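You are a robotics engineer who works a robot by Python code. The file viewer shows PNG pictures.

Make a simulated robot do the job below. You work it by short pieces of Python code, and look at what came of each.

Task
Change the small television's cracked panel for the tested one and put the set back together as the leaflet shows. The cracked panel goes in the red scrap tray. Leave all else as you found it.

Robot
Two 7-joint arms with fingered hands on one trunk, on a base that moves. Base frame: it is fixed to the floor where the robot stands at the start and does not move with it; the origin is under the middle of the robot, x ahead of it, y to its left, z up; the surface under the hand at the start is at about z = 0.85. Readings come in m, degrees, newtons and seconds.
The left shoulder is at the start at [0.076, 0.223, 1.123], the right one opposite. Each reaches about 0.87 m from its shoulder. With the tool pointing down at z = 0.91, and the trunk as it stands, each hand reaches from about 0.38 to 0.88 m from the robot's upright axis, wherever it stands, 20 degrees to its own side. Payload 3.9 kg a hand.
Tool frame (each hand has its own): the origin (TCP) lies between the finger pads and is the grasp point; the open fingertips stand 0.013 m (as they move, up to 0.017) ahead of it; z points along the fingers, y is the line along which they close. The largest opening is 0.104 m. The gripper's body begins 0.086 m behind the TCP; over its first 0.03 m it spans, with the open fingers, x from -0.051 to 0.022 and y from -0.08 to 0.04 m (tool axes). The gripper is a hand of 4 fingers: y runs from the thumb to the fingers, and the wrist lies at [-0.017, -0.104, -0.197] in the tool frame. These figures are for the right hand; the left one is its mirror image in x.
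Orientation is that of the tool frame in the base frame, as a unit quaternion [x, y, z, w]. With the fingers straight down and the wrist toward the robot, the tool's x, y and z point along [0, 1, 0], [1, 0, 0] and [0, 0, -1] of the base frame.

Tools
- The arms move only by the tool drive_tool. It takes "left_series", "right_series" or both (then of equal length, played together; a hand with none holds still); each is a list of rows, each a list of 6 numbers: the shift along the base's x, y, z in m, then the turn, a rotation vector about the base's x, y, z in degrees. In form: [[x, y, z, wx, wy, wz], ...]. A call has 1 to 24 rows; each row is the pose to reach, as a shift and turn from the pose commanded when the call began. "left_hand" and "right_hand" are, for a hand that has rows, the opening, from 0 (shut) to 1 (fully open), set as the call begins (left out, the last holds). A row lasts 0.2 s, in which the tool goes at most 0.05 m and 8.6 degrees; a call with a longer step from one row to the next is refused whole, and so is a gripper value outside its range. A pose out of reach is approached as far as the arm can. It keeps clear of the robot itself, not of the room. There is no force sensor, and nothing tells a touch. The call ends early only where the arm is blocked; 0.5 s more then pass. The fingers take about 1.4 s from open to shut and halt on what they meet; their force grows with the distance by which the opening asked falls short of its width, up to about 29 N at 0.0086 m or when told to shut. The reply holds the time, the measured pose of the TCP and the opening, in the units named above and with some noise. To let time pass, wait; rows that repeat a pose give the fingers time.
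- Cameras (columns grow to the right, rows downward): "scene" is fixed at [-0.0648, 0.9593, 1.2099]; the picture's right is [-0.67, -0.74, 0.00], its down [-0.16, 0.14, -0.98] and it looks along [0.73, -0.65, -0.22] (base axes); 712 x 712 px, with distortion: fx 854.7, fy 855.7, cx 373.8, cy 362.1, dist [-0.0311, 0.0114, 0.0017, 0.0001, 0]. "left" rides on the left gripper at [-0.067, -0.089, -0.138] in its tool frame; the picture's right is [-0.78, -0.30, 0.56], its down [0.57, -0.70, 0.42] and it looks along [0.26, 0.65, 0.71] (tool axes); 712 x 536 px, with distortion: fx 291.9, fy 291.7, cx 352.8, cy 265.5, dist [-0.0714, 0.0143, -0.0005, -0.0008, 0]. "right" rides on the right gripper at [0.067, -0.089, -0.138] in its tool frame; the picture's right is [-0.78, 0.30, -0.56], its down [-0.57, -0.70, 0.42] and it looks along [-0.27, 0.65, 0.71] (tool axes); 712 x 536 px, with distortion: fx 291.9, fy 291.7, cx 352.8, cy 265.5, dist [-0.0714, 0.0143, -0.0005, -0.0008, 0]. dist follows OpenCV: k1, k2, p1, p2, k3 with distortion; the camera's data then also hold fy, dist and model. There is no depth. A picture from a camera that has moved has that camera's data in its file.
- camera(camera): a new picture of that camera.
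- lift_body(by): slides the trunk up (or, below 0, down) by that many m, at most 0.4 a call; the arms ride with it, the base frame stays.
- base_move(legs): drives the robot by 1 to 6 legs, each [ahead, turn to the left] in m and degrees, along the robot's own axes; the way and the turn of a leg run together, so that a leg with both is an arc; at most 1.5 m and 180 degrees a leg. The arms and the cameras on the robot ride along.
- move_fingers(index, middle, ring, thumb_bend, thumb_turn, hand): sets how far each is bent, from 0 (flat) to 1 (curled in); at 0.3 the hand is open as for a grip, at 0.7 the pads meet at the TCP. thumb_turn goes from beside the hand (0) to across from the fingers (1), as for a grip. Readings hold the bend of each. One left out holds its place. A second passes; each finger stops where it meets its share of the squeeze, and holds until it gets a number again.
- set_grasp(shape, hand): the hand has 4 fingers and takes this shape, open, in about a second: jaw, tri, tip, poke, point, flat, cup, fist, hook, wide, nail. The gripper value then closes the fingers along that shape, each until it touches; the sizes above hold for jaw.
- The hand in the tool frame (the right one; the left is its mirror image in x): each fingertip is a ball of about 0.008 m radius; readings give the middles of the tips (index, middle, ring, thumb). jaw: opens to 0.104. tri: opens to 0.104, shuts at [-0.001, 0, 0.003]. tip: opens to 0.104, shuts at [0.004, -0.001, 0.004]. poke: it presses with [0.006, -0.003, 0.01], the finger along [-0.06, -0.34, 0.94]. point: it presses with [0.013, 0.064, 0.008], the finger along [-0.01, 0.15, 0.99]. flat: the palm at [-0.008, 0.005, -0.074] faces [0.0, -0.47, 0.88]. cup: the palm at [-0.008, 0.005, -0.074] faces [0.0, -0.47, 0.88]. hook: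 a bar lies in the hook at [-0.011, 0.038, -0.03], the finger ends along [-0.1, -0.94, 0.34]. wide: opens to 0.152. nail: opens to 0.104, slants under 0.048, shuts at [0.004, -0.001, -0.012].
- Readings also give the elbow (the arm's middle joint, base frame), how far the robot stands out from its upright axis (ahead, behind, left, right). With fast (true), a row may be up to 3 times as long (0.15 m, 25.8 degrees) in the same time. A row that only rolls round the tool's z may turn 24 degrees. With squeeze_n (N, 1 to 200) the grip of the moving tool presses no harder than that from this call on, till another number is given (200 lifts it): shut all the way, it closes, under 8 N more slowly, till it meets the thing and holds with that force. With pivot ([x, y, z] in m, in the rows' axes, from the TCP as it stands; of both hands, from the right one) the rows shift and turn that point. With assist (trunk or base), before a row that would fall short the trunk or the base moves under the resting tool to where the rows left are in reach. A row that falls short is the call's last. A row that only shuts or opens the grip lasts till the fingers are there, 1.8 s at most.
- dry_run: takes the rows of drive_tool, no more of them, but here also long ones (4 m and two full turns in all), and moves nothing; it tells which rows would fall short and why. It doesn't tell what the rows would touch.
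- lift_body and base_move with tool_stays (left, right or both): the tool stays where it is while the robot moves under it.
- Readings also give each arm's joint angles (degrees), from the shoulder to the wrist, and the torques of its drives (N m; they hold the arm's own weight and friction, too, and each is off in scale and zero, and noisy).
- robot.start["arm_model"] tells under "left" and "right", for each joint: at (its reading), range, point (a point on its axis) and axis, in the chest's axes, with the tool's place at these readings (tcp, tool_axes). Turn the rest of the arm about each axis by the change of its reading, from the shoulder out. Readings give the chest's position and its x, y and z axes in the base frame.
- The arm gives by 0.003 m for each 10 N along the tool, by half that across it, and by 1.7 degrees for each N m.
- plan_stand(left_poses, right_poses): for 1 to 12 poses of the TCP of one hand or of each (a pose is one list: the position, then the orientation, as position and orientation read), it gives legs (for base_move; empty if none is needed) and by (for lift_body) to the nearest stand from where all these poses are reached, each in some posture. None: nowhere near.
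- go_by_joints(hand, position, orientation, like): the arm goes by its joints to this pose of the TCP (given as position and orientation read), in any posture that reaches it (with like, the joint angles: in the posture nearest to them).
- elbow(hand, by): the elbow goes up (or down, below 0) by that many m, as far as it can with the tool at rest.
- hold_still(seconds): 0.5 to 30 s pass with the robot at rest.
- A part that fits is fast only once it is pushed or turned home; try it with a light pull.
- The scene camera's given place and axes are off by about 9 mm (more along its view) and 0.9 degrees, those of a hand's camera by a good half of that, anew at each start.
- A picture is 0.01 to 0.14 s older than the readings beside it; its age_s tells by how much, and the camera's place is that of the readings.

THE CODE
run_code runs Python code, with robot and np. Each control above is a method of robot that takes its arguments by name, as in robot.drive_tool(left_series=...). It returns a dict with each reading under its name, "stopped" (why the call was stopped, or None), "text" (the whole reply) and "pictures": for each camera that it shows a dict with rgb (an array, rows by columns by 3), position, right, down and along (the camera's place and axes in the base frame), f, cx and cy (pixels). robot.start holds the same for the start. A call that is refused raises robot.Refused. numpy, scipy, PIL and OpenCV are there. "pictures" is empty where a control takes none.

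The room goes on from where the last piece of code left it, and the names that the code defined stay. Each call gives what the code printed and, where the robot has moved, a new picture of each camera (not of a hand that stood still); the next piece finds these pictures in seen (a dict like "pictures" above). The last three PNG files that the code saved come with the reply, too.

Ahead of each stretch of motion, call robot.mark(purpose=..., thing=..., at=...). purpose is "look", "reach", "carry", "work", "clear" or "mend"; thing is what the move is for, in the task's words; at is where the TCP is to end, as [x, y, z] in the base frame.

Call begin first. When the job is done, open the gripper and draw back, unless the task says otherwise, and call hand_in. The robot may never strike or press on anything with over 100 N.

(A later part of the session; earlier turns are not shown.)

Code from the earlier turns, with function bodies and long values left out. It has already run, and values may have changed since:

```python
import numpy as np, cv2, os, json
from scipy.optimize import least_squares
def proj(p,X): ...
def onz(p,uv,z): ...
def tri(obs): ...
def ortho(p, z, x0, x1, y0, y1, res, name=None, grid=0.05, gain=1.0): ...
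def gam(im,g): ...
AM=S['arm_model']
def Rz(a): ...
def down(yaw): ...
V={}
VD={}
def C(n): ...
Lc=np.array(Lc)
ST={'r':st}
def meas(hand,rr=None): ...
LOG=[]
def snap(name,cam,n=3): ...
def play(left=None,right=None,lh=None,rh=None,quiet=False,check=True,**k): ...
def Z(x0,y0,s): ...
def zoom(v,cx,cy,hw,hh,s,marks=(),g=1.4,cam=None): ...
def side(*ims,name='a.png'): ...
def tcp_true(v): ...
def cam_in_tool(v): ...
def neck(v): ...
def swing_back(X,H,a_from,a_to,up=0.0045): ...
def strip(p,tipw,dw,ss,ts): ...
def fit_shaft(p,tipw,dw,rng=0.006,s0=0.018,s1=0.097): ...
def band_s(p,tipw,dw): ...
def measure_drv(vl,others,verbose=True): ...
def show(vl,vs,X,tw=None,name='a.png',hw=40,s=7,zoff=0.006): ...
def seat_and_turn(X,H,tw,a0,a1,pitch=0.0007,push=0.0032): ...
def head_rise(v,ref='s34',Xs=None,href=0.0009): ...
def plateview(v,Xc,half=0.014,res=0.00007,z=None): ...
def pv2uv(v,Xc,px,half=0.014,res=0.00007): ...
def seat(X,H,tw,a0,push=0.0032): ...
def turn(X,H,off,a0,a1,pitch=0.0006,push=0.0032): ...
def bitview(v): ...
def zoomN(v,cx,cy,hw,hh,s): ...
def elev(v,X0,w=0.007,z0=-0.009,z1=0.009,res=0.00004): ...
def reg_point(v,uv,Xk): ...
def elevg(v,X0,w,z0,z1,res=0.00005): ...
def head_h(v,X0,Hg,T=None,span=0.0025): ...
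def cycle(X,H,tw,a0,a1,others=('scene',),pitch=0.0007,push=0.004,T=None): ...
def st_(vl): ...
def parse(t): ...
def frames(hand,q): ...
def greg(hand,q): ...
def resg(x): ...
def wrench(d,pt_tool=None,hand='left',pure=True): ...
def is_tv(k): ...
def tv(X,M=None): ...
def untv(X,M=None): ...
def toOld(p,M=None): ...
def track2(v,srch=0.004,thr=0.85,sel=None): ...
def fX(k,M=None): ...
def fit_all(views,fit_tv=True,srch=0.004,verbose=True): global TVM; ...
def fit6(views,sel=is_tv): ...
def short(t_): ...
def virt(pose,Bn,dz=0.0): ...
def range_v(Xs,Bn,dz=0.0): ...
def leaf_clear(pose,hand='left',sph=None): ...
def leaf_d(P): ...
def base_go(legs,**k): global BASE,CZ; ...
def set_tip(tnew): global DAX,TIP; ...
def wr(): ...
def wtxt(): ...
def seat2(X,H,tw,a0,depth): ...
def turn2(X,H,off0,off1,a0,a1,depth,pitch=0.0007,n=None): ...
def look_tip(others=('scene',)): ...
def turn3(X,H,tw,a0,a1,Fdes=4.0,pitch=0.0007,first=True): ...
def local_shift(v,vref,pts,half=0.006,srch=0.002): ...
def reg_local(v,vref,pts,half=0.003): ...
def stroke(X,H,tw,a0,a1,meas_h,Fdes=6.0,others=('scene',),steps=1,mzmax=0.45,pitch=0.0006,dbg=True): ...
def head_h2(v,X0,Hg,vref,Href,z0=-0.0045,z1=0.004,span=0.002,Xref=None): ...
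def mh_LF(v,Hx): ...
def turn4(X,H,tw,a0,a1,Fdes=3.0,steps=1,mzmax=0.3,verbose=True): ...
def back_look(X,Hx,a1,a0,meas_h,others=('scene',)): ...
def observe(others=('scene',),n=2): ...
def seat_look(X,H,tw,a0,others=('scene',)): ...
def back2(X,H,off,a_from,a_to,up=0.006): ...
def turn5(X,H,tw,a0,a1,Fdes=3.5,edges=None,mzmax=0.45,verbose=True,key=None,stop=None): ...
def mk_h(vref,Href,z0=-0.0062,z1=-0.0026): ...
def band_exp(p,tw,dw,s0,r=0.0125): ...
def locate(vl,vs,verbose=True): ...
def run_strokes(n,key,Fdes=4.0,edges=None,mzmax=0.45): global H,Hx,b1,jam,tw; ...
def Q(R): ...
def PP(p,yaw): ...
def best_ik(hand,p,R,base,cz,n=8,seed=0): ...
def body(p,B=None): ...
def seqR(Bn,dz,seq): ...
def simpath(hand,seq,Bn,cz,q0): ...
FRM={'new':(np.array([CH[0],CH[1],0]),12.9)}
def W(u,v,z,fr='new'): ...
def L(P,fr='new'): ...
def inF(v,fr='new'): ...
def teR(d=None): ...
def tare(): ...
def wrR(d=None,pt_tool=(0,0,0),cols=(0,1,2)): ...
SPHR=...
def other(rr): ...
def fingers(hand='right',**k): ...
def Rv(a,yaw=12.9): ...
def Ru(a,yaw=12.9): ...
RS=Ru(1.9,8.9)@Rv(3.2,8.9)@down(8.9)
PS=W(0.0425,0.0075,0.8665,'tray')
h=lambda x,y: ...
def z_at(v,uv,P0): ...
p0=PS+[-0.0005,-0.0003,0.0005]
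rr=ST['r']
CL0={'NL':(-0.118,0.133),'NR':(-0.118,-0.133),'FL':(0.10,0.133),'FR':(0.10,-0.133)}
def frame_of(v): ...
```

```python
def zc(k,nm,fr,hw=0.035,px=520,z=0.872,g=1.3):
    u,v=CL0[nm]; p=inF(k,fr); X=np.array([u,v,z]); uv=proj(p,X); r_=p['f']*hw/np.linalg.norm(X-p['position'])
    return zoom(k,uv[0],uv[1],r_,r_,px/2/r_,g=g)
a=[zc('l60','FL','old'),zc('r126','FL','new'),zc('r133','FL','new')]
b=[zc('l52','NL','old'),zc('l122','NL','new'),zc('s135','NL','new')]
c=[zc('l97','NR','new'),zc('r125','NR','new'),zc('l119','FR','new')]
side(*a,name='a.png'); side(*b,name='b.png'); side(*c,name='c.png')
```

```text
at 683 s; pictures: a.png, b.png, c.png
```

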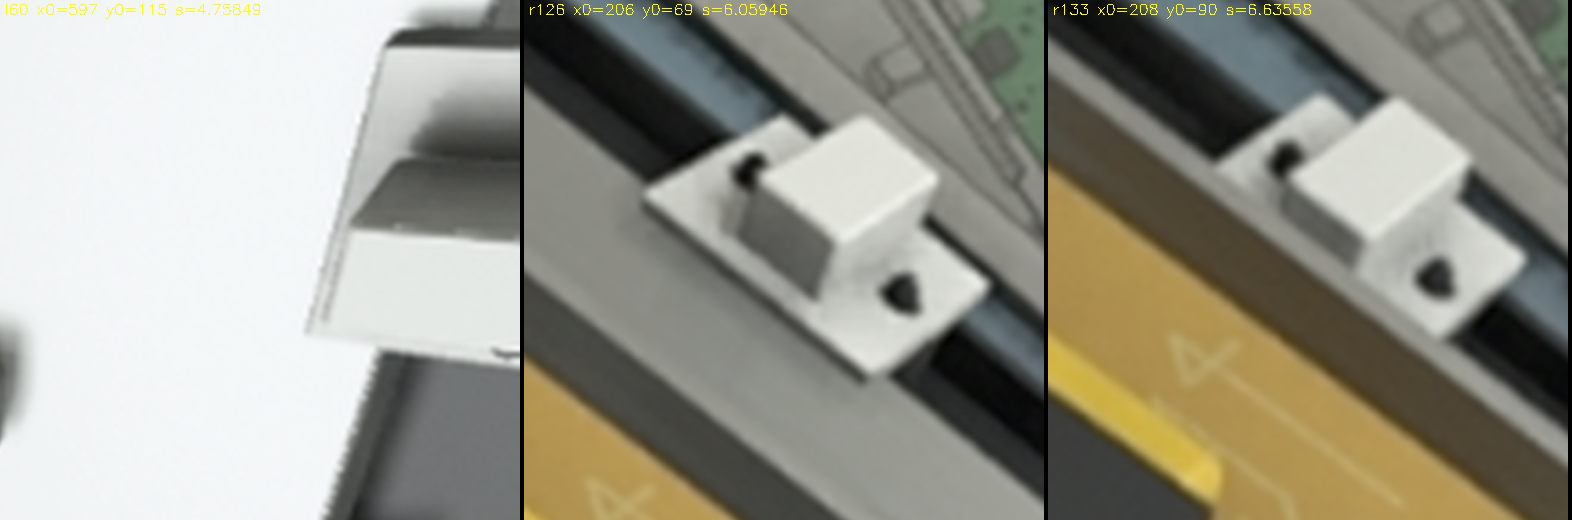

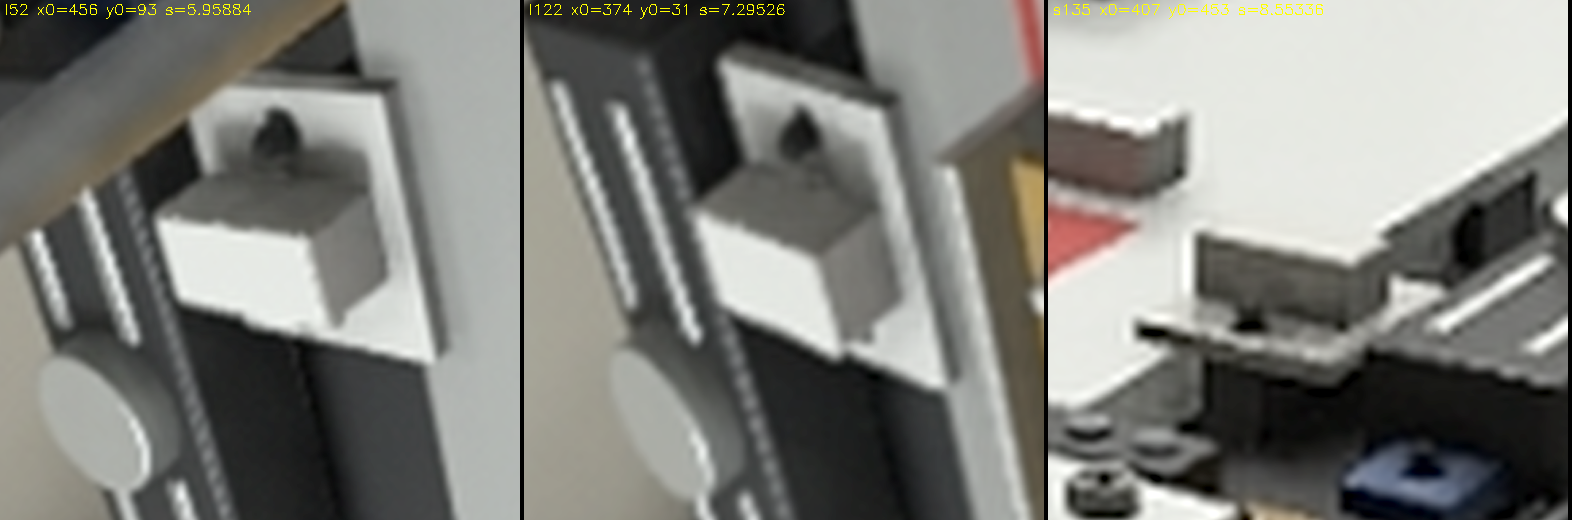

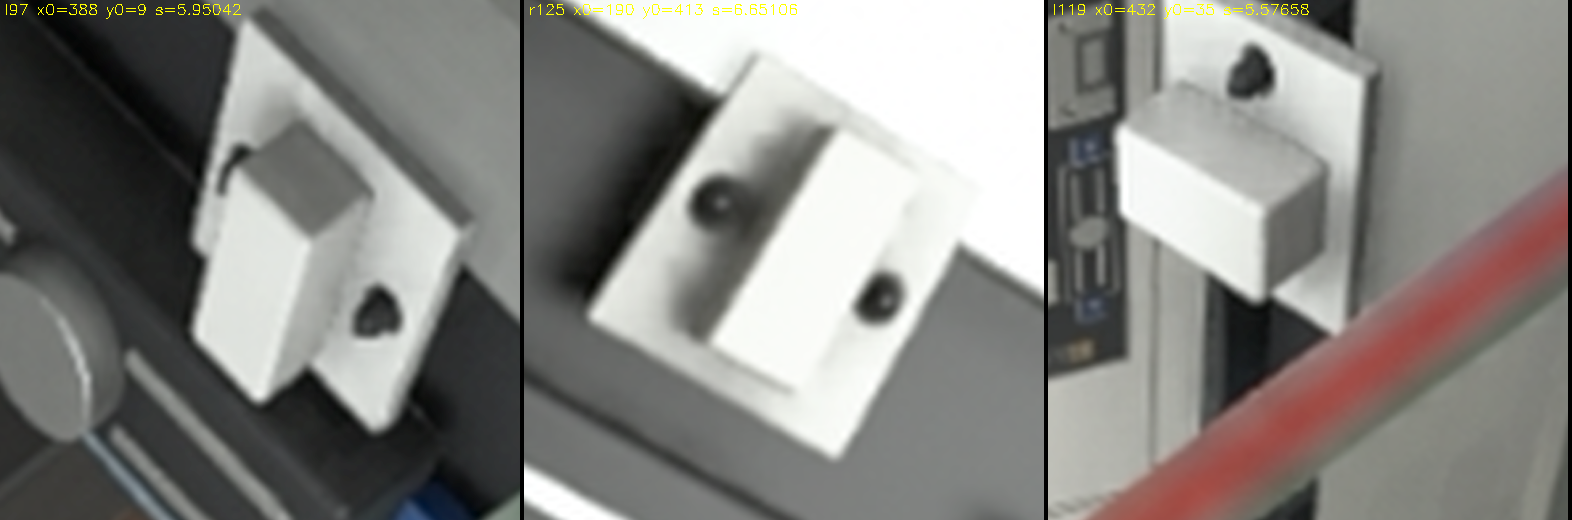

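```python
def pk(x0,y0,s,off,pts): return [Z(x0,y0,s)(x-off,y) for x,y in pts]
PK=[('r126','new','FL','P',pk(206,69,6.05946,524,[(643,190),(783,113),(989,283),(872,373)])),
('r126','new','FL','H',pk(206,69,6.05946,524,[(760,178),(864,114),(938,176),(836,241)])),
('r126','new','FL','B',pk(206,69,6.05946,524,[(818,299)])),
('l52','old','NL','H',pk(456,93,5.95884,0,[(157,216),(308,237),(333,327),(172,297)])),
('l52','old','NL','P',pk(456,93,5.95884,0,[(386,92),(434,362)])),
('l122','new','NL','H',pk(374,31,7.29526,524,[(693,207),(818,254),(840,358),(717,305)])),
('l122','new','NL','P',pk(374,31,7.29526,524,[(720,62),(887,112),(946,391)])),
('s135','new','NL','H',pk(407,453,8.55336,1048,[(1198,233),(1355,264),(1390,244)])),
('r125','new','NR','P',pk(190,413,6.65106,524,[(758,52),(979,186),(835,459),(589,316)])),
('r125','new','NR','H',pk(190,413,6.65106,524,[(838,127),(917,176),(791,389),(710,341)])),
('r125','new','NR','D',pk(190,413,6.65106,524,[(721,203),(885,299)])),
('l97','new','NR','H',pk(388,9,5.95042,0,[(237,166),(309,238),(261,402),(192,333)])),
('l97','new','NR','P',pk(388,9,5.95042,0,[(246,22),(461,236),(378,433),(193,243)])),
('l119','new','FR','H',pk(432,35,5.57658,1048,[(1118,130),(1267,208),(1260,300),(1120,214)])),
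('l119','new','FR','P',pk(432,35,5.57658,1048,[(1367,76)]))]
SG={'NL':(-1,1),'NR':(-1,-1),'FL':(1,1),'FR':(1,-1)}
def cm(x,nm,kind):
    # x: plate half u, half v, top z, handle half u, half v, height, dowel v, dowel tip z ; then centres
    c=x[8+2*list(SG).index(nm):][:2]; sq=np.array([[1,1],[1,-1],[-1,-1],[-1,1]])
    if kind=='P': return np.c_[c+sq*x[0:2],[x[2]]*4]
    if kind=='H': return np.c_[c+sq*x[3:5],[x[2]+x[5]]*4]
    if kind=='B': return np.c_[c+sq*x[3:5],[x[2]]*4]
    if kind=='D': return np.c_[c+np.array([[0,1],[0,-1]])*x[6],[x[2]+0.004]*2]
x=np.r_[0.016,0.017,0.868,0.012,0.006,0.011,0.012,0.872,np.array(list(CL0.values())).ravel()]
def res(x,asg=None,ret=False):
    out=[];A=[]
    for i,(v,fr,nm,kind,pts) in enumerate(PK):
        uv=proj(inF(v,fr),cm(x,nm,kind)); pts=np.array(pts)
        if asg is None:
            from scipy.optimize import linear_sum_assignment as lsa
            a=lsa(np.linalg.norm(pts[:,None]-uv[None],axis=2)**2)[1]
        else: a=asg[i]
        A.append(a); out.append((uv[a]-pts).ravel())
    return (A,out) if ret else np.r_[np.concatenate(out),(x[7]-0.872)*100]
for it in range(3):
    A,_=res(x,None,True); x=least_squares(res,x,args=(A,),x_scale=0.001,loss='soft_l1',f_scale=0.3).x
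print(np.round(x[:8],4),np.round(x[8:].reshape(4,2),4))
for p_,o in zip(PK,res(x,A,True)[1]): print(p_[:4],np.round(o,1))
print(SPHR)
```

```text
[0.0148 0.016  0.8664 0.0118 0.0055 0.0098 0.0109 0.872 ] [[-0.1159  0.1348]
 [-0.1166 -0.135 ]
 [ 0.1165  0.1355]
 [ 0.1146 -0.1349]]
('r126', 'new', 'FL', 'P') [ 0.4  0.3 -0.   0.4 -0.2 -0.   0.1 -0.1]
('r126', 'new', 'FL', 'H') [-0.1 -0.4  0.1  0.  -0.1 -0.2  0.5 -0.2]
('r126', 'new', 'FL', 'B') [-0.9  0.9]
('l52', 'old', 'NL', 'H') [ 0.5 -0.1  0.2  0.4 -0.3  0.4  2.1  0.2]
('l52', 'old', 'NL', 'P') [-0.3  0.4  0.8  0.4]
('l122', 'new', 'NL', 'H') [-0.  -0.1 -0.7  0.1 -0.1 -1.1  0.6 -1. ]
('l122', 'new', 'NL', 'P') [-0.1 -1.1 -1.  -1.   0.2 -0. ]
('s135', 'new', 'NL', 'H') [ 0.1  0.1 -0.4  0.5  0.4 -0.1]
('r125', 'new', 'NR', 'P') [ 0.3  0.1  1.1  0.9  0.3  0.2 -0.3  0.4]
('r125', 'new', 'NR', 'H') [ 0.5 -0.   0.8  0.1  0.5  1.2 -0.5  0.9]
('r125', 'new', 'NR', 'D') [0.3 0.4 0.3 0.6]
('l97', 'new', 'NR', 'H') [-0.5 -0.1 -0.4  0.1 -0.5 -0.8  0.5 -0.4]
('l97', 'new', 'NR', 'P') [-0.4 -1.1 -0.5 -0.9 -0.2 -0.7  0.2 -0.7]
('l119', 'new', 'FR', 'H') [ 0.  -0.8 -0.4  1.1  0.4 -0.   0.6 -0.6]
('l119', 'new', 'FR', 'P') [-0.3  0.2]
{'wrist': (array([ 0.017, -0.104, -0.197]), 0.05), 'cam': (array([-0.067, -0.089, -0.138]), 0.035), 'palm': (array([ 0.01,  0.  , -0.09]), 0.05), 'fing': (array([ 0.012,  0.07 , -0.005]), 0.035), 'thumb': (array([ 0.   , -0.07 , -0.005]), 0.02)}
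at 683 s; pictures: none, as the robot has not moved
```

```python
CLP={k:np.array([0.116*a,0.135*b]) for k,(a,b) in SG.items()}
print([np.round(L(c),4) for c in Lc])
a=ortho(inF('r124'),0.860,-0.26,0.26,-0.42,0.10,0.0006,gain=1.3)
b=ortho(inF('r125'),0.860,-0.26,0.26,-0.42,0.10,0.0006,gain=1.3)
side(a,b,name='a.png')
side(zoom('s137',440,515,70,40,8,g=1.8),name='b.png')
side(gam(cv2.resize(V['r124']['rgb'],None,fx=1.35,fy=1.35),1.3),gam(cv2.resize(V['r125']['rgb'],None,fx=1.35,fy=1.35),1.3),name='c.png')
```

```text
[array([0.2927, 0.1906, 1.1283]), array([ 0.2617, -0.2225,  1.1283]), array([0.1484, 0.2006, 0.8697]), array([ 0.119 , -0.2103,  0.8721])]
at 683 s; pictures: a.png, b.png, c.png
```

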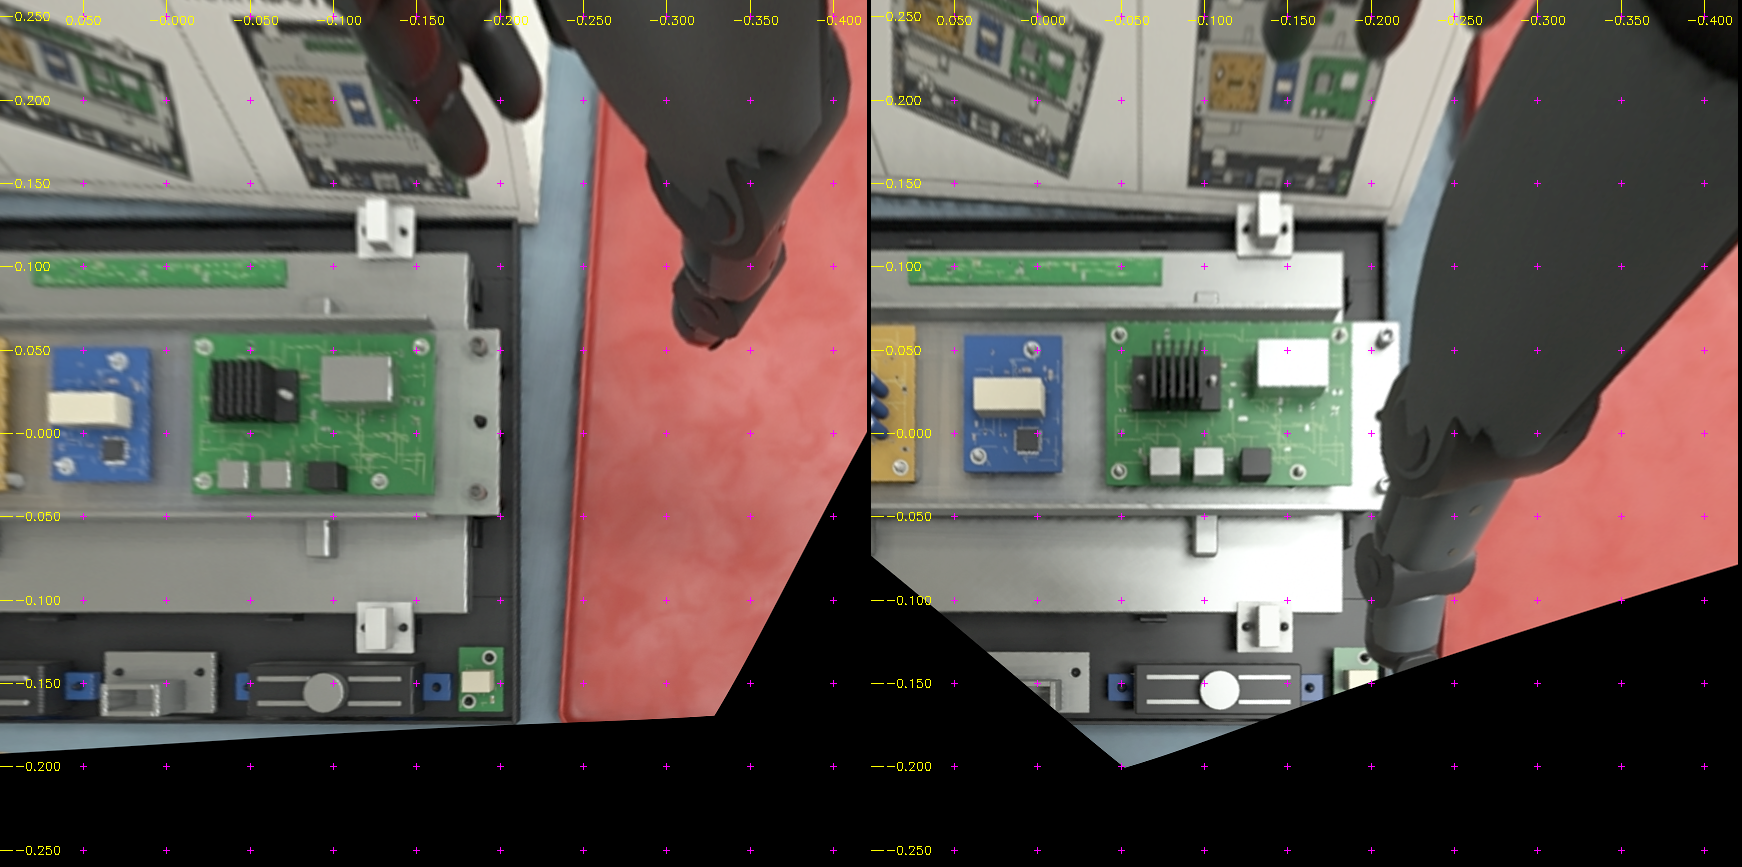

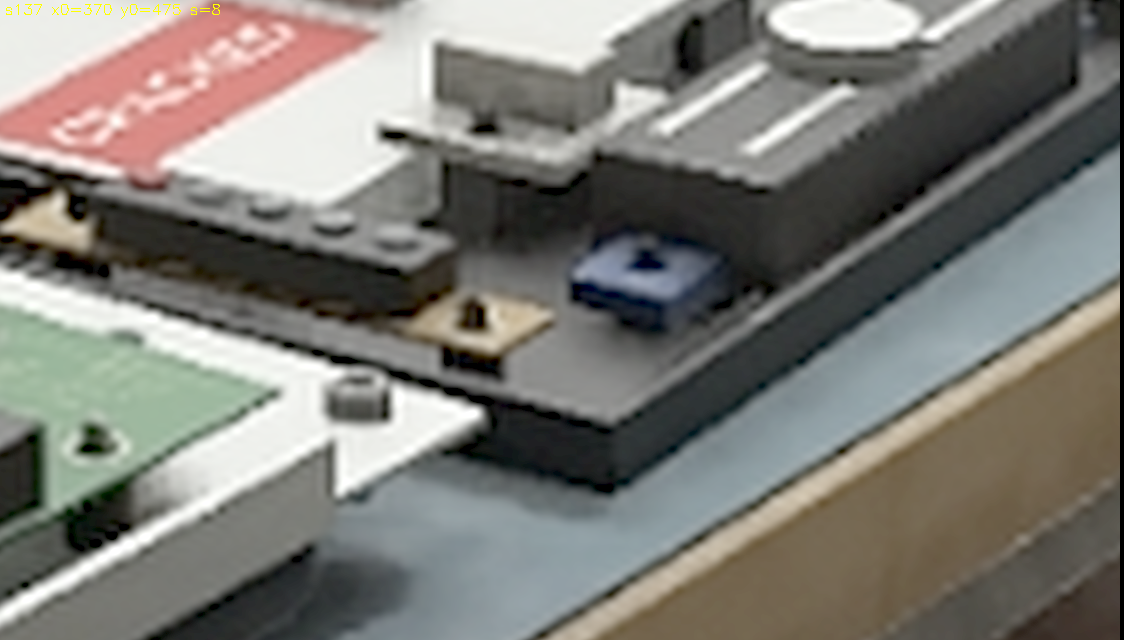

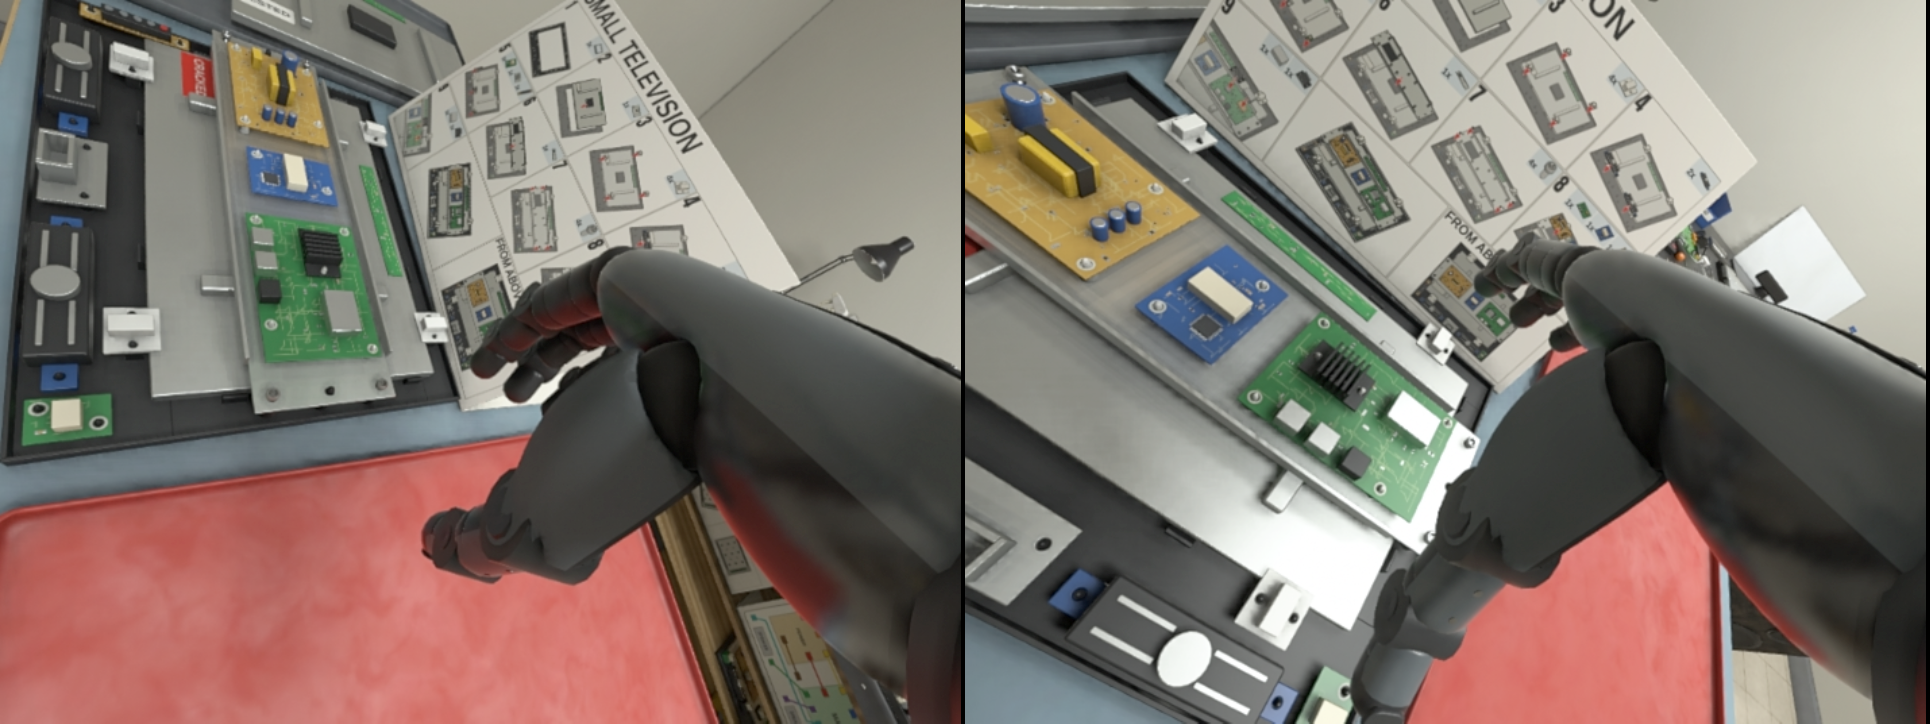

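```python
def tipsW(rr=None,hand='right'):
    rr=rr or ST['r']; p,R=meas(hand); return np.array([p+R@np.array(t) for t in rr[hand+'_fingertips']])
T=tipsW()
def circ(im,v,X,r,x0,y0,s,col=(0,255,0)):
    p=C(v); uv=proj(p,X); rp=p['f']*r/((X-p['position'])@p['along']); q=(uv-[x0,y0]+.5)*s; cv2.circle(im,(int(q[0]),int(q[1])),int(rp*s),col,1)
ims=[]
for v,i,hw in[('r137',3,35),('s137',3,25),('s137',0,25)]:
    uv=proj(C(v),T[i]); im=zoom(v,uv[0],uv[1],hw,hw,280/hw,g=2.2); circ(im,v,T[i],0.008,int(round(uv[0]-hw)),int(round(uv[1]-hw)),280/hw); ims.append(im)
side(*ims,name='a.png')
def zp(k,X,fr,hw=0.035,px=560,g=2.0):
    p=inF(k,fr); X=np.array(X); uv=proj(p,X); r_=round(p['f']*hw/np.linalg.norm(X-p['position']))
    return zoom(k,uv[0],uv[1],r_,r_,px/2/r_,g=g)
side(zp('l97',[-0.145,-0.15,0.868],'new'),zp('r125',[-0.145,-0.15,0.868],'new'),zp('r124',[-0.145,-0.15,0.868],'new'),name='b.png')
side(zp('l52',[-0.145,0.15,0.868],'old'),zp('l14',[-0.145,0.15,0.868],'old'),zp('s137',[-0.145,0.15,0.868],'new'),name='c.png')
```

```text
at 683 s; pictures: a.png, b.png, c.png
```

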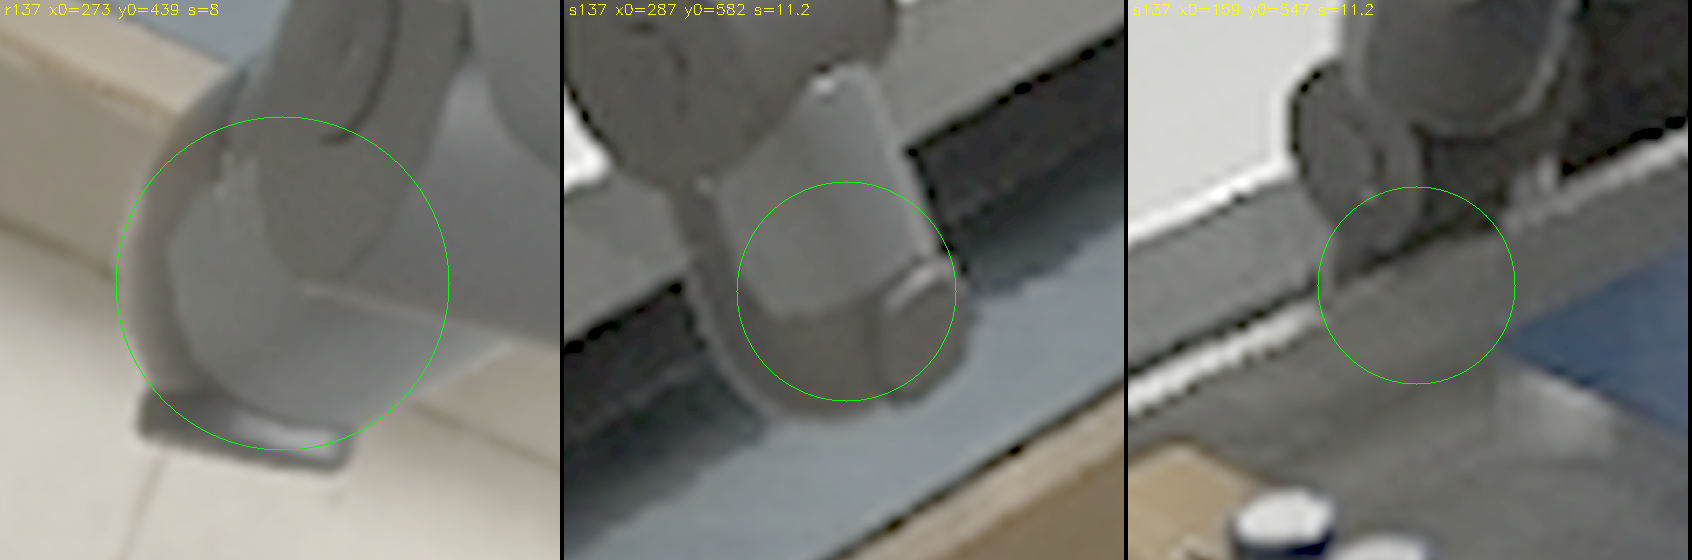

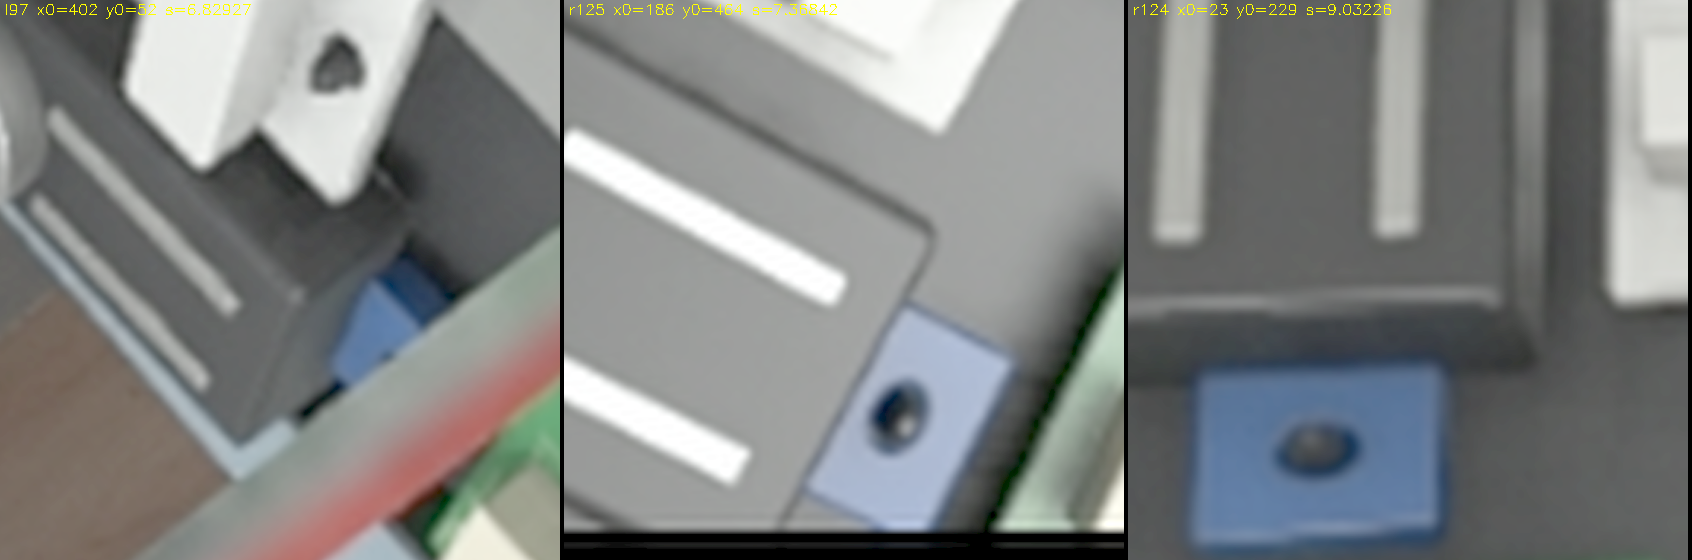

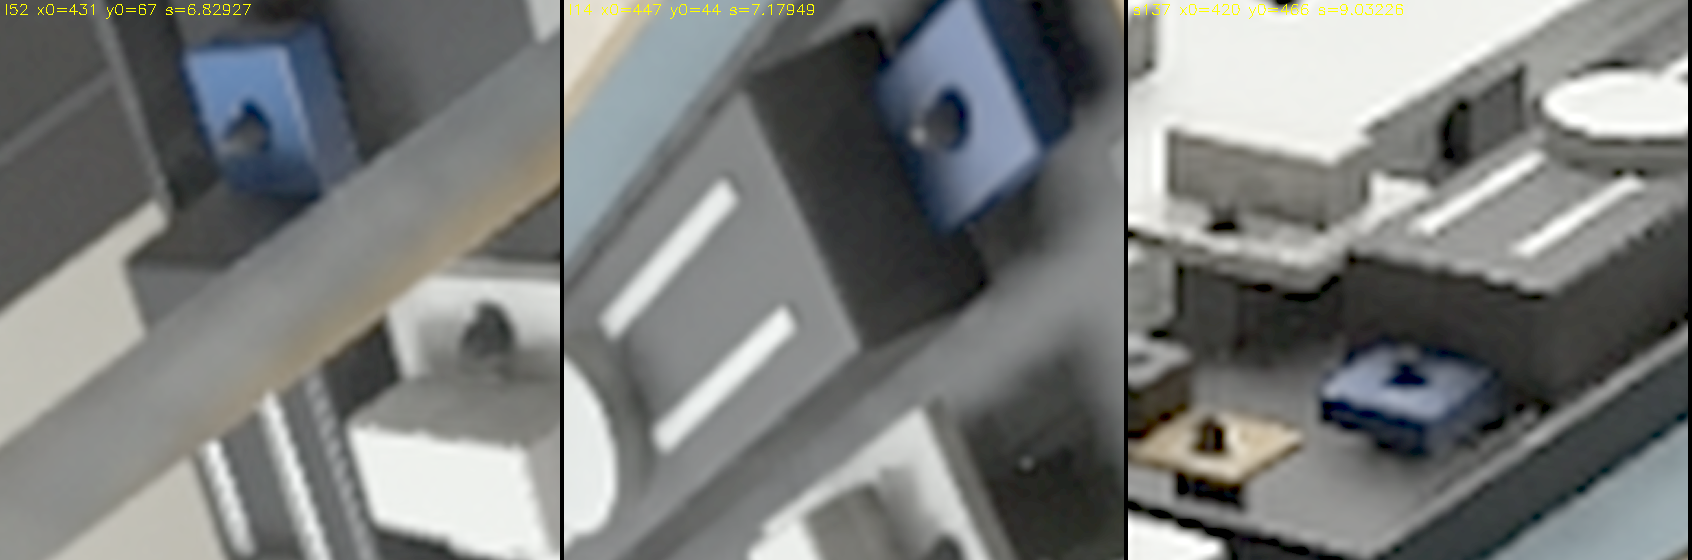

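```python
a=Z(402,52,6.82927); b=Z(186,464,7.36842); c=Z(23,229,9.03226)
print('spk R far top',tri([(inF('l97'),a(297,295)),(inF('r125'),b(932-564,237)),(inF('r124'),c(1500-1128,297))]))
print('spk R stripe end',tri([(inF('l97'),a(231,307)),(inF('r125'),b(837-564,292)),(inF('r124'),c(1396-1128,230))]))
a=Z(447,44,7.17949); c=Z(420,466,9.03226)
print('spk L far top',tri([(inF('l14','old'),a(860-564,350)),(inF('s137'),c(1347-1128,250))]))
print('spk L near top',tri([(inF('l14','old'),a(747-564,88)),(inF('s137'),c(1548-1128,294))]))
z=Z(370,475,8)
print('frame near-left corner bottom',onz(inF('s137'),z(613,490),0.8505),'top',onz(inF('s137'),z(613,427),0.858))
print('chassis near-right corner',onz(inF('s137'),z(487,412),0.8663),'screw',onz(inF('s137'),z(358,382),0.8703))
print('table edge',onz(inF('s137'),[z(535,636),z(1118,283)],0.850))
print('keypad top corner',onz(inF('s137'),[z(412,270),z(457,238)],0.867), 'pcb', onz(inF('s137'),[z(498,352),z(553,315)],0.859))
```

```text
spk R far top (array([-0.13848525, -0.15349421,  0.87201099]), [array([-0.4, -0.2]), array([ 0.2, -0.3]), array([-0.4,  0.4])])
spk R stripe end (array([-0.14535921, -0.14748778,  0.87387775]), [array([-0.5, -0.5]), array([ 0.4, -0.2]), array([-0.5,  0.5])])
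spk L far top (array([-0.13774218,  0.1531722 ,  0.87171555]), [array([ 0.5, -0.1]), array([ 0.1, -0.2])])
spk L near top (array([-0.16535471,  0.15293445,  0.87157542]), [array([-0.1,  0. ]), array([-0.,  0.])])
frame near-left corner bottom [-0.17323129  0.20898384  0.8505    ] top [-0.1717588   0.20656108  0.858     ]
chassis near-right corner [-0.16552074  0.22777469  0.8663    ] screw [-0.15168591  0.23660573  0.8703    ]
table edge [[-0.18643447  0.25076675  0.85      ]
 [-0.19656278  0.10966983  0.85      ]]
keypad top corner [[-0.13368054  0.19456462  0.867     ]
 [-0.13284646  0.18167986  0.867     ]] pcb [[-0.14785569  0.19576644  0.859     ]
 [-0.14755442  0.18097854  0.859     ]]
at 683 s; pictures: none, as the robot has not moved
```

```python
def zp2(k,X,fr,r_=14,s=14,g=1.4,marks=()):
    p=inF(k,fr); uv=proj(p,np.array(X)); return zoom(k,uv[0],uv[1],r_,r_,s,g=g,marks=[(proj(p,np.array(m)),(255,0,0)) for m in marks])
def dm(c,sv): return [np.r_[c+[0,sv*0.011],0.8664+h_] for h_ in(0,0.004)]
ims=[zp2('l97',dm(CLP['NR'],-1)[0],'new',marks=dm(CLP['NR'],-1)),zp2('l119',dm(CLP['FR'],-1)[0],'new',marks=dm(CLP['FR'],-1)),zp2('l122',dm(CLP['NL'],1)[0],'new',marks=dm(CLP['NL'],1)),zp2('l52',dm(CLP['NL'],1)[0],'old',marks=dm(CLP['NL'],1))]
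side(*ims,name='a.png')
cR=[0.122,-0.212,0.862]; cL=[0.148,0.2,0.865]
side(*[zp2(k,cR,'new',r_=28,s=7,g=1.7) for k in('r124','r125','l119','l98')],name='b.png')
side(*[zp2(k,cL,'new',r_=28,s=7,g=1.7) for k in('r124','r125','r126','s124')],name='c.png')
import re
st=[]
for t_ in LOG:
    m=re.search(r'robot x, y, heading[^\[]*\[([^\]]*)\]',t_)
    if m:
        b=np.array([float(x) for x in m.group(1).split(',')])
        if not st or np.abs(b-st[-1]).max()>0.5 or np.abs(b-st[-1])[:2].max()>0.02: st.append(b)
print(np.array(st)); print(ST['r']['stands out'],ST['r']['trunk travel left (down, up)'])
```

```text
[[  0.1182   0.1757   4.3   ]
 [  0.1157   0.1737   1.9   ]
 [  0.1158   0.1751 -42.9   ]
 [  0.1158   0.1702  -5.7   ]
 [  0.1183   0.1687  27.2   ]]
[0.619, 0.241, 0.591, 0.3] [-0.729, 0.211]
at 683 s; pictures: a.png, b.png, c.png
```

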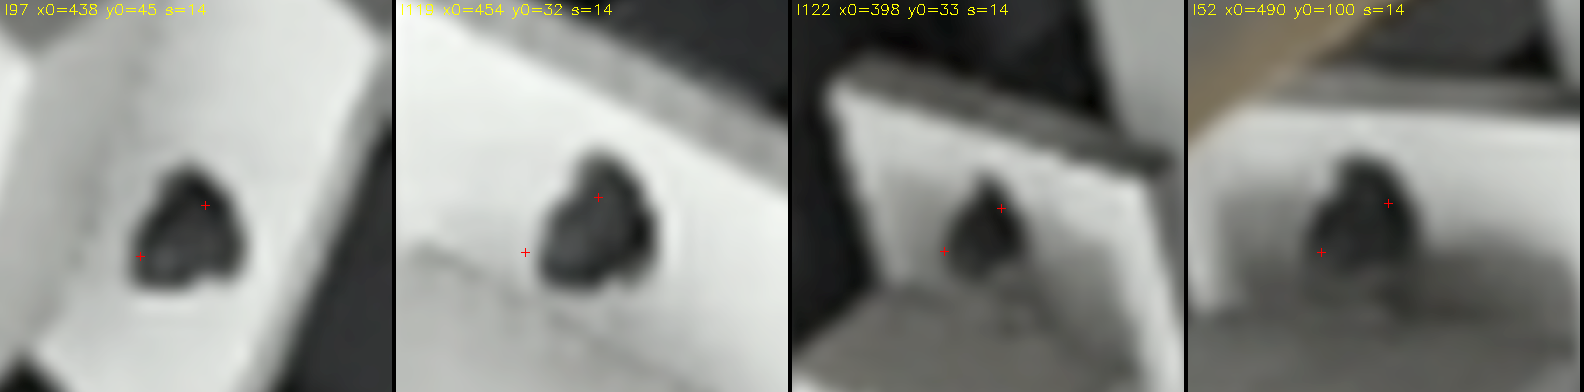

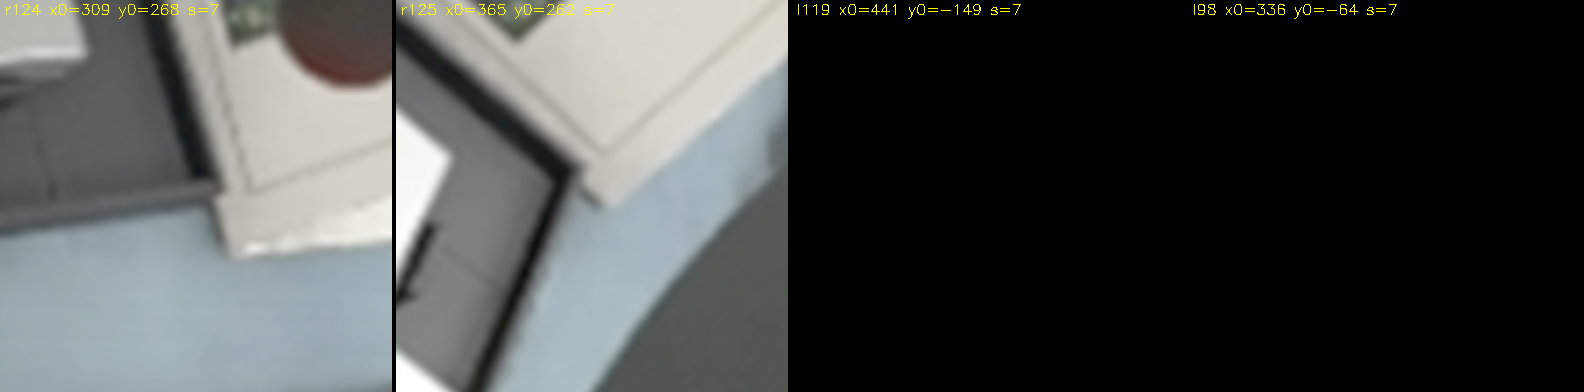

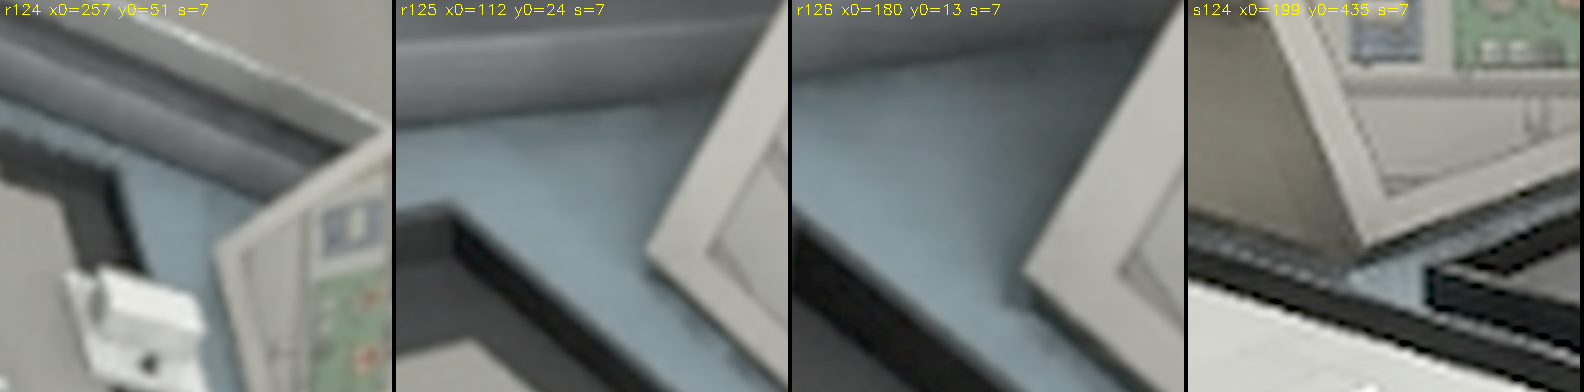

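```python
cR,e=tri([(C('r124'),Z(309,268,7)(232,258)),(C('r125'),Z(365,262,7)(612-396,208))]); print(L(cR),e)
cL,e=tri([(C('r124'),Z(257,51,7)(216,253)),(C('r125'),Z(112,24,7)(647-396,250)),(C('r126'),Z(180,13,7)(1023-792,270)),(C('s124'),Z(199,435,7)(1368-1188,247))]); print(L(cL),e)
n_=np.cross(Lc[1]-Lc[0],cL-Lc[0]); n_/=np.linalg.norm(n_); print([round((c-cL)@n_,4) for c in list(Lc)+[cR]])
print(AM['right']['range'])
print(LOG[-1])
```

```text
[ 0.13113096 -0.22133156  0.85348432] [array([ 0.2, -0.1]), array([-0.1,  0.2])]
[0.15649815 0.19813055 0.854483  ] [array([-0.2, -0.7]), array([0.2, 0.4]), array([0.9, 1.2]), array([-0.5, -0. ])]
[np.float64(-0.0), np.float64(0.0), np.float64(-0.0142), np.float64(-0.014), np.float64(0.0059)]
[[-66.0, 170.0], [-23.0, 147.0], [-147.0, 147.0], [2.0, 144.0], [-164.0, 164.0], [-115.0, 115.0], [-172.0, 172.0]]
time_s: 682.8
left_position: [0.3491, 0.8498, 1.3019]
left_orientation: [0.688, 0.298, 0.568, -0.341]
left_width: 0.014
left_shape: fingers
left_bend: [0.99, 1.0, 1.0, 1.0, 0.99]
left_fingertips: [[-0.0076, -0.0032, -0.0549], [0.0105, -0.0093, -0.0549], [0.0299, -0.0088, -0.0599], [-0.0058, -0.0123, -0.027]]
left_joint angles: [120.5, 144.1, -121.9, 116.0, -43.8, 20.8, 39.5]
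left_joint torques: [4.14, -5.91, 9.5, 0.15, 0.91, -0.73, 0.08]
left_elbow: [-0.1324, 0.5806, 1.291]
right_position: [0.4999, 0.5981, 0.868]
right_orientation: [0.649, 0.76, -0.011, -0.031]
right_width: 0.1302
right_shape: wide
right_bend: [0.23, 0.23, 0.21, 0.0, 0.97]
right_fingertips: [[0.0139, 0.0718, -0.0049], [-0.0108, 0.0717, -0.0043], [-0.0356, 0.0731, -0.0073], [-0.0002, -0.0722, -0.004]]
right_joint angles: [71.0, -5.9, -92.4, 60.8, 39.7, -78.0, 113.5]
right_joint torques: [15.89, -0.07, 6.99, 0.74, -1.48, -0.18, 0.03]
right_elbow: [0.461, 0.2274, 1.1668]
right joints allow a turn about the tool's z of: [10.0, -80.0]
trunk travel left (down, up): [-0.729, 0.211]
robot x, y, heading: [0.1183, 0.1687, 27.3]
stands out: [0.619, 0.241, 0.591, 0.3]
chest position: [0.1173, 0.1737, 1.2758]
chest axes: [[0.889, 0.458, -0.0002], [-0.458, 0.889, -0.0003], [0.0001, 0.0004, 1.0]]
at 683 s; pictures: none, as the robot has not moved
```

```python
Lc[2]=cL; Lc[3]=cR
Lo=cL.copy(); eL=(cR-cL); wL=np.linalg.norm(eL); eL/=wL; uL=((Lc[0]+Lc[1])-(cL+cR))/2; uL-=eL*(uL@eL); hL=np.linalg.norm(uL); uL/=hL
YC=12.9-90
def Rclip(roll,yaw=YC): return Rv(-roll)@down(yaw)     # roll>0: the hand leans toward the robot
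def clip_pose(nm,roll,dz=0): c=CLP[nm]; return (W(c[0]-0.007,c[1],0.8785+dz),Rclip(roll))
PARK={nm:np.array([u,-0.290]) for nm,u in zip(['NR','NL','FL','FR'],[-0.125,-0.08,-0.035,0.01])}
def park_pose(nm,roll,dz=0): c=PARK[nm]; return (W(c[0]-0.007,c[1],0.868+dz),Rclip(roll))
print(Rclip(12)[:,2]@Rz(12.9))
import time
t0=time.time()
for Bn in [(0.118,0.169,h_) for h_ in (10,0,-10,-20,-30)]:
  for cz in (1.17,1.277):
    row=[]
    for nm in SG:
        for f in (clip_pose,park_pose):
            r_=best_ik('right',*f(nm,12),Bn,cz,n=3); row.append(r_[0] if r_ else None)
    for ps in [(W(0,0,0.88),down(12.9)),(np.array([0.83,-0.25,0.88]),down(-80))]:
        r_=best_ik('right',*ps,Bn,cz,n=3); row.append(r_[0] if r_ else None)
    print(Bn,cz,row)
print(time.time()-t0)
```

```text
[ 2.07911691e-01 -1.23128380e-18 -9.78147601e-01]
(0.118, 0.169, 10) 1.17 [2, 19, 4, 11, None, 21, 20, 19, 29, 40]
(0.118, 0.169, 10) 1.277 [None, 24, 12, 25, None, 24, 27, 28, 42, 47]
(0.118, 0.169, 0) 1.17 [None, 15, 4, 15, None, 19, 28, 25, 39, 37]
(0.118, 0.169, 0) 1.277 [None, 23, 13, 23, None, 26, 25, 29, 51, 36]
(0.118, 0.169, -10) 1.17 [None, 21, 4, 19, None, 25, None, 28, 48, 23]
(0.118, 0.169, -10) 1.277 [2, 25, 13, 22, None, 29, None, 32, 42, None]
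(0.118, 0.169, -20) 1.17 [None, 25, 10, 22, None, 27, None, 33, 29, None]
(0.118, 0.169, -20) 1.277 [None, 26, 13, 24, None, 33, None, 32, 28, None]
(0.118, 0.169, -30) 1.17 [None, 29, 14, 23, None, 31, None, 23, 16, None]
(0.118, 0.169, -30) 1.277 [None, 33, 15, 30, None, 24, None, None, 12, None]
11.43562364578247
at 683 s; pictures: none, as the robot has not moved
```

```python
t0=time.time()
def bik(ps,Bn,cz,n=10): 
    r_=best_ik('right',*ps,Bn,cz,n=n); return r_
for Bn in [(0.118,0.169,10),(0.118,0.169,-10),(0.09,0.35,0),(0.09,0.35,-20)]:
  for cz in (1.277,):
    for roll in (0,15):
        print(Bn,cz,roll)
        for nm in SG: print('   ',nm,bik(clip_pose(nm,roll),Bn,cz,8))
print(time.time()-t0)
```

```text
(0.118, 0.169, 10) 1.277 0
    NL (9, [77, 5, -89, 60, -111, 105, -21])
    NR (32, [87, 48, -114, 96, -105, 83, -23])
    FL None
    FR (29, [73, 16, -95, 36, 66, -85, 130])
(0.118, 0.169, 10) 1.277 15
    NL (12, [79, 5, -94, 69, -116, 102, -5])
    NR (19, [66, 55, -90, 107, -132, 96, -14])
    FL None
    FR (39, [81, 26, -107, 41, -107, 72, -44])
(0.118, 0.169, -10) 1.277 0
    NL None
    NR (21, [80, 24, -96, 77, -117, 93, -38])
    FL None
    FR None
(0.118, 0.169, -10) 1.277 15
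    NL (2, [80, -20, -89, 47, -128, 100, -22])
    NR (22, [76, 29, -94, 89, -131, 92, -24])
    FL None
    FR None
(0.09, 0.35, 0) 1.277 0
    NL (15, [77, 25, -94, 83, -114, 100, -26])
    NR (30, [87, 59, -117, 91, -112, 72, -43])
    FL None
    FR None
(0.09, 0.35, 0) 1.277 15
    NL (25, [101, 17, -121, 90, -100, 76, -2])
    NR (26, [0, 9, -14, 103, -28, -89, 95])
    FL (16, [75, -6, -100, 29, 60, -80, 145])
    FR (39, [65, 29, -86, 49, 44, -70, 133])
(0.09, 0.35, -20) 1.277 0
    NL (19, [93, -4, -106, 60, -101, 88, -37])
    NR (29, [74, 35, -100, 90, 52, -86, 139])
    FL None
    FR None
(0.09, 0.35, -20) 1.277 15
    NL (6, [24, -9, -66, 79, -20, -108, 128])
    NR (28, [74, 40, -92, 85, -135, 76, -44])
    FL None
    FR None
9.867212533950806
at 683 s; pictures: none, as the robot has not moved
```

```python
t0=time.time()
for Bn in [(0.118,0.169,27.3),(0.118,0.169,38),(0.13,0.28,20)]:
  for cz in (1.277,1.18):
    for roll in (15,):
        print(Bn,cz,roll)
        for nm in SG: print('   ',nm,bik(clip_pose(nm,roll),Bn,cz,8),bik(park_pose(nm,roll),Bn,cz,6))
        print('   panel',bik((W(0,0,0.88),down(12.9)),Bn,cz,6),bik((np.array([0.83,-0.25,0.88]),down(-80)),Bn,cz,6))
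print(time.time()-t0)
```

```text
(0.118, 0.169, 27.3) 1.277 15
    NL (4, [66, 28, -84, 87, -123, 111, 3]) (28, [32, 96, -70, 111, -135, 73, -25])
    NR (19, [48, 78, -80, 120, -134, 95, -9]) (25, [27, 100, -68, 119, -138, 73, -19])
    FL (20, [77, 10, -91, 22, -117, 87, -37]) (30, [37, 91, -70, 102, -133, 73, -31])
    FR (36, [69, 58, -93, 68, -120, 78, -35]) (35, [51, 87, -84, 93, -129, 70, -34])
   panel (32, [2, 29, -25, 112, 1, -74, 48]) (50, [43, 84, -74, 55, -111, 64, -77])
(0.118, 0.169, 27.3) 1.18 15
    NL (11, [90, 34, -98, 95, -98, 104, 8]) (23, [33, 110, -61, 120, -124, 75, -32])
    NR (12, [50, 89, -67, 130, -124, 102, -15]) (15, [28, 117, -60, 128, -124, 72, -27])
    FL (18, [86, 22, -93, 42, -110, 96, -34]) (32, [37, 104, -62, 111, -124, 77, -37])
    FR (27, [76, 67, -89, 78, -118, 87, -39]) (36, [43, 97, -64, 102, -124, 79, -42])
   panel (29, [50, 80, -59, 114, -131, 64, -108]) (45, [65, 97, -100, 87, 69, -69, 123])
(0.118, 0.169, 38) 1.277 15
    NL (4, [61, 42, -82, 97, -121, 110, 9]) (29, [22, 108, -71, 114, -133, 63, -16])
    NR (18, [35, 92, -73, 126, -133, 90, -4]) (22, [19, 111, -73, 122, -137, 63, -9])
    FL (26, [76, 33, -97, 47, -109, 88, -25]) (34, [26, 104, -71, 106, -129, 63, -23])
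    FR (38, [62, 75, -90, 78, -120, 77, -31]) (37, [30, 100, -71, 97, -127, 64, -30])
   panel (26, [-11, 23, -9, 118, -3, -73, 42]) (51, [23, 96, -68, 59, -100, 56, -76])
(0.118, 0.169, 38) 1.18 15
    NL (5, [79, 49, -90, 105, -102, 109, 13]) (20, [24, 126, -66, 124, -120, 61, -25])
    NR (9, [-17, -13, 3, 134, -52, -104, 89]) (12, [22, 132, -69, 132, -123, 58, -19])
    FL (18, [84, 43, -95, 60, -107, 97, -26]) (26, [25, 120, -64, 115, -117, 64, -31])
    FR (32, [76, 85, -97, 87, -114, 83, -35]) (33, [29, 114, -63, 106, -117, 67, -37])
   panel (22, [43, 99, -59, 122, -129, 57, -101]) (46, [56, 24, 98, 69, -80, -64, 41])
(0.13, 0.28, 20) 1.277 15
    NL (12, [74, 37, -98, 103, -118, 102, 9]) (29, [-10, 6, 21, 107, -24, -78, 82])
    NR (23, [-22, 1, -5, 121, -38, -89, 98]) (24, [23, 105, -68, 113, -139, 59, -29])
    FL (27, [78, 26, -95, 53, -116, 88, -29]) (31, [-2, 8, 21, 99, -25, -78, 83])
    FR (43, [71, 63, -97, 72, -121, 71, -39]) (32, [42, 88, -74, 88, -131, 62, -45])
   panel (29, [-5, 6, -6, 114, -3, -72, 14]) (55, [49, 78, -92, 60, 68, -56, 112])
(0.13, 0.28, 20) 1.18 15
    NL (5, [81, 44, -91, 113, -109, 109, 8]) (29, [30, 114, -62, 114, -124, 62, -43])
    NR (12, [-13, -6, 0, 132, -44, -100, 81]) (22, [23, 122, -60, 122, -125, 57, -37])
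    FL (20, [87, 34, -95, 64, -110, 94, -29]) (37, [36, 107, -63, 106, -123, 66, -48])
    FR (32, [73, 73, -86, 82, -121, 82, -45]) (40, [40, 99, -62, 97, -124, 69, -53])
   panel (26, [46, 90, -59, 118, -127, 52, -117]) (49, [62, 90, -97, 72, 71, -63, 109])
15.254337787628174
at 683 s; pictures: none, as the robot has not moved
```

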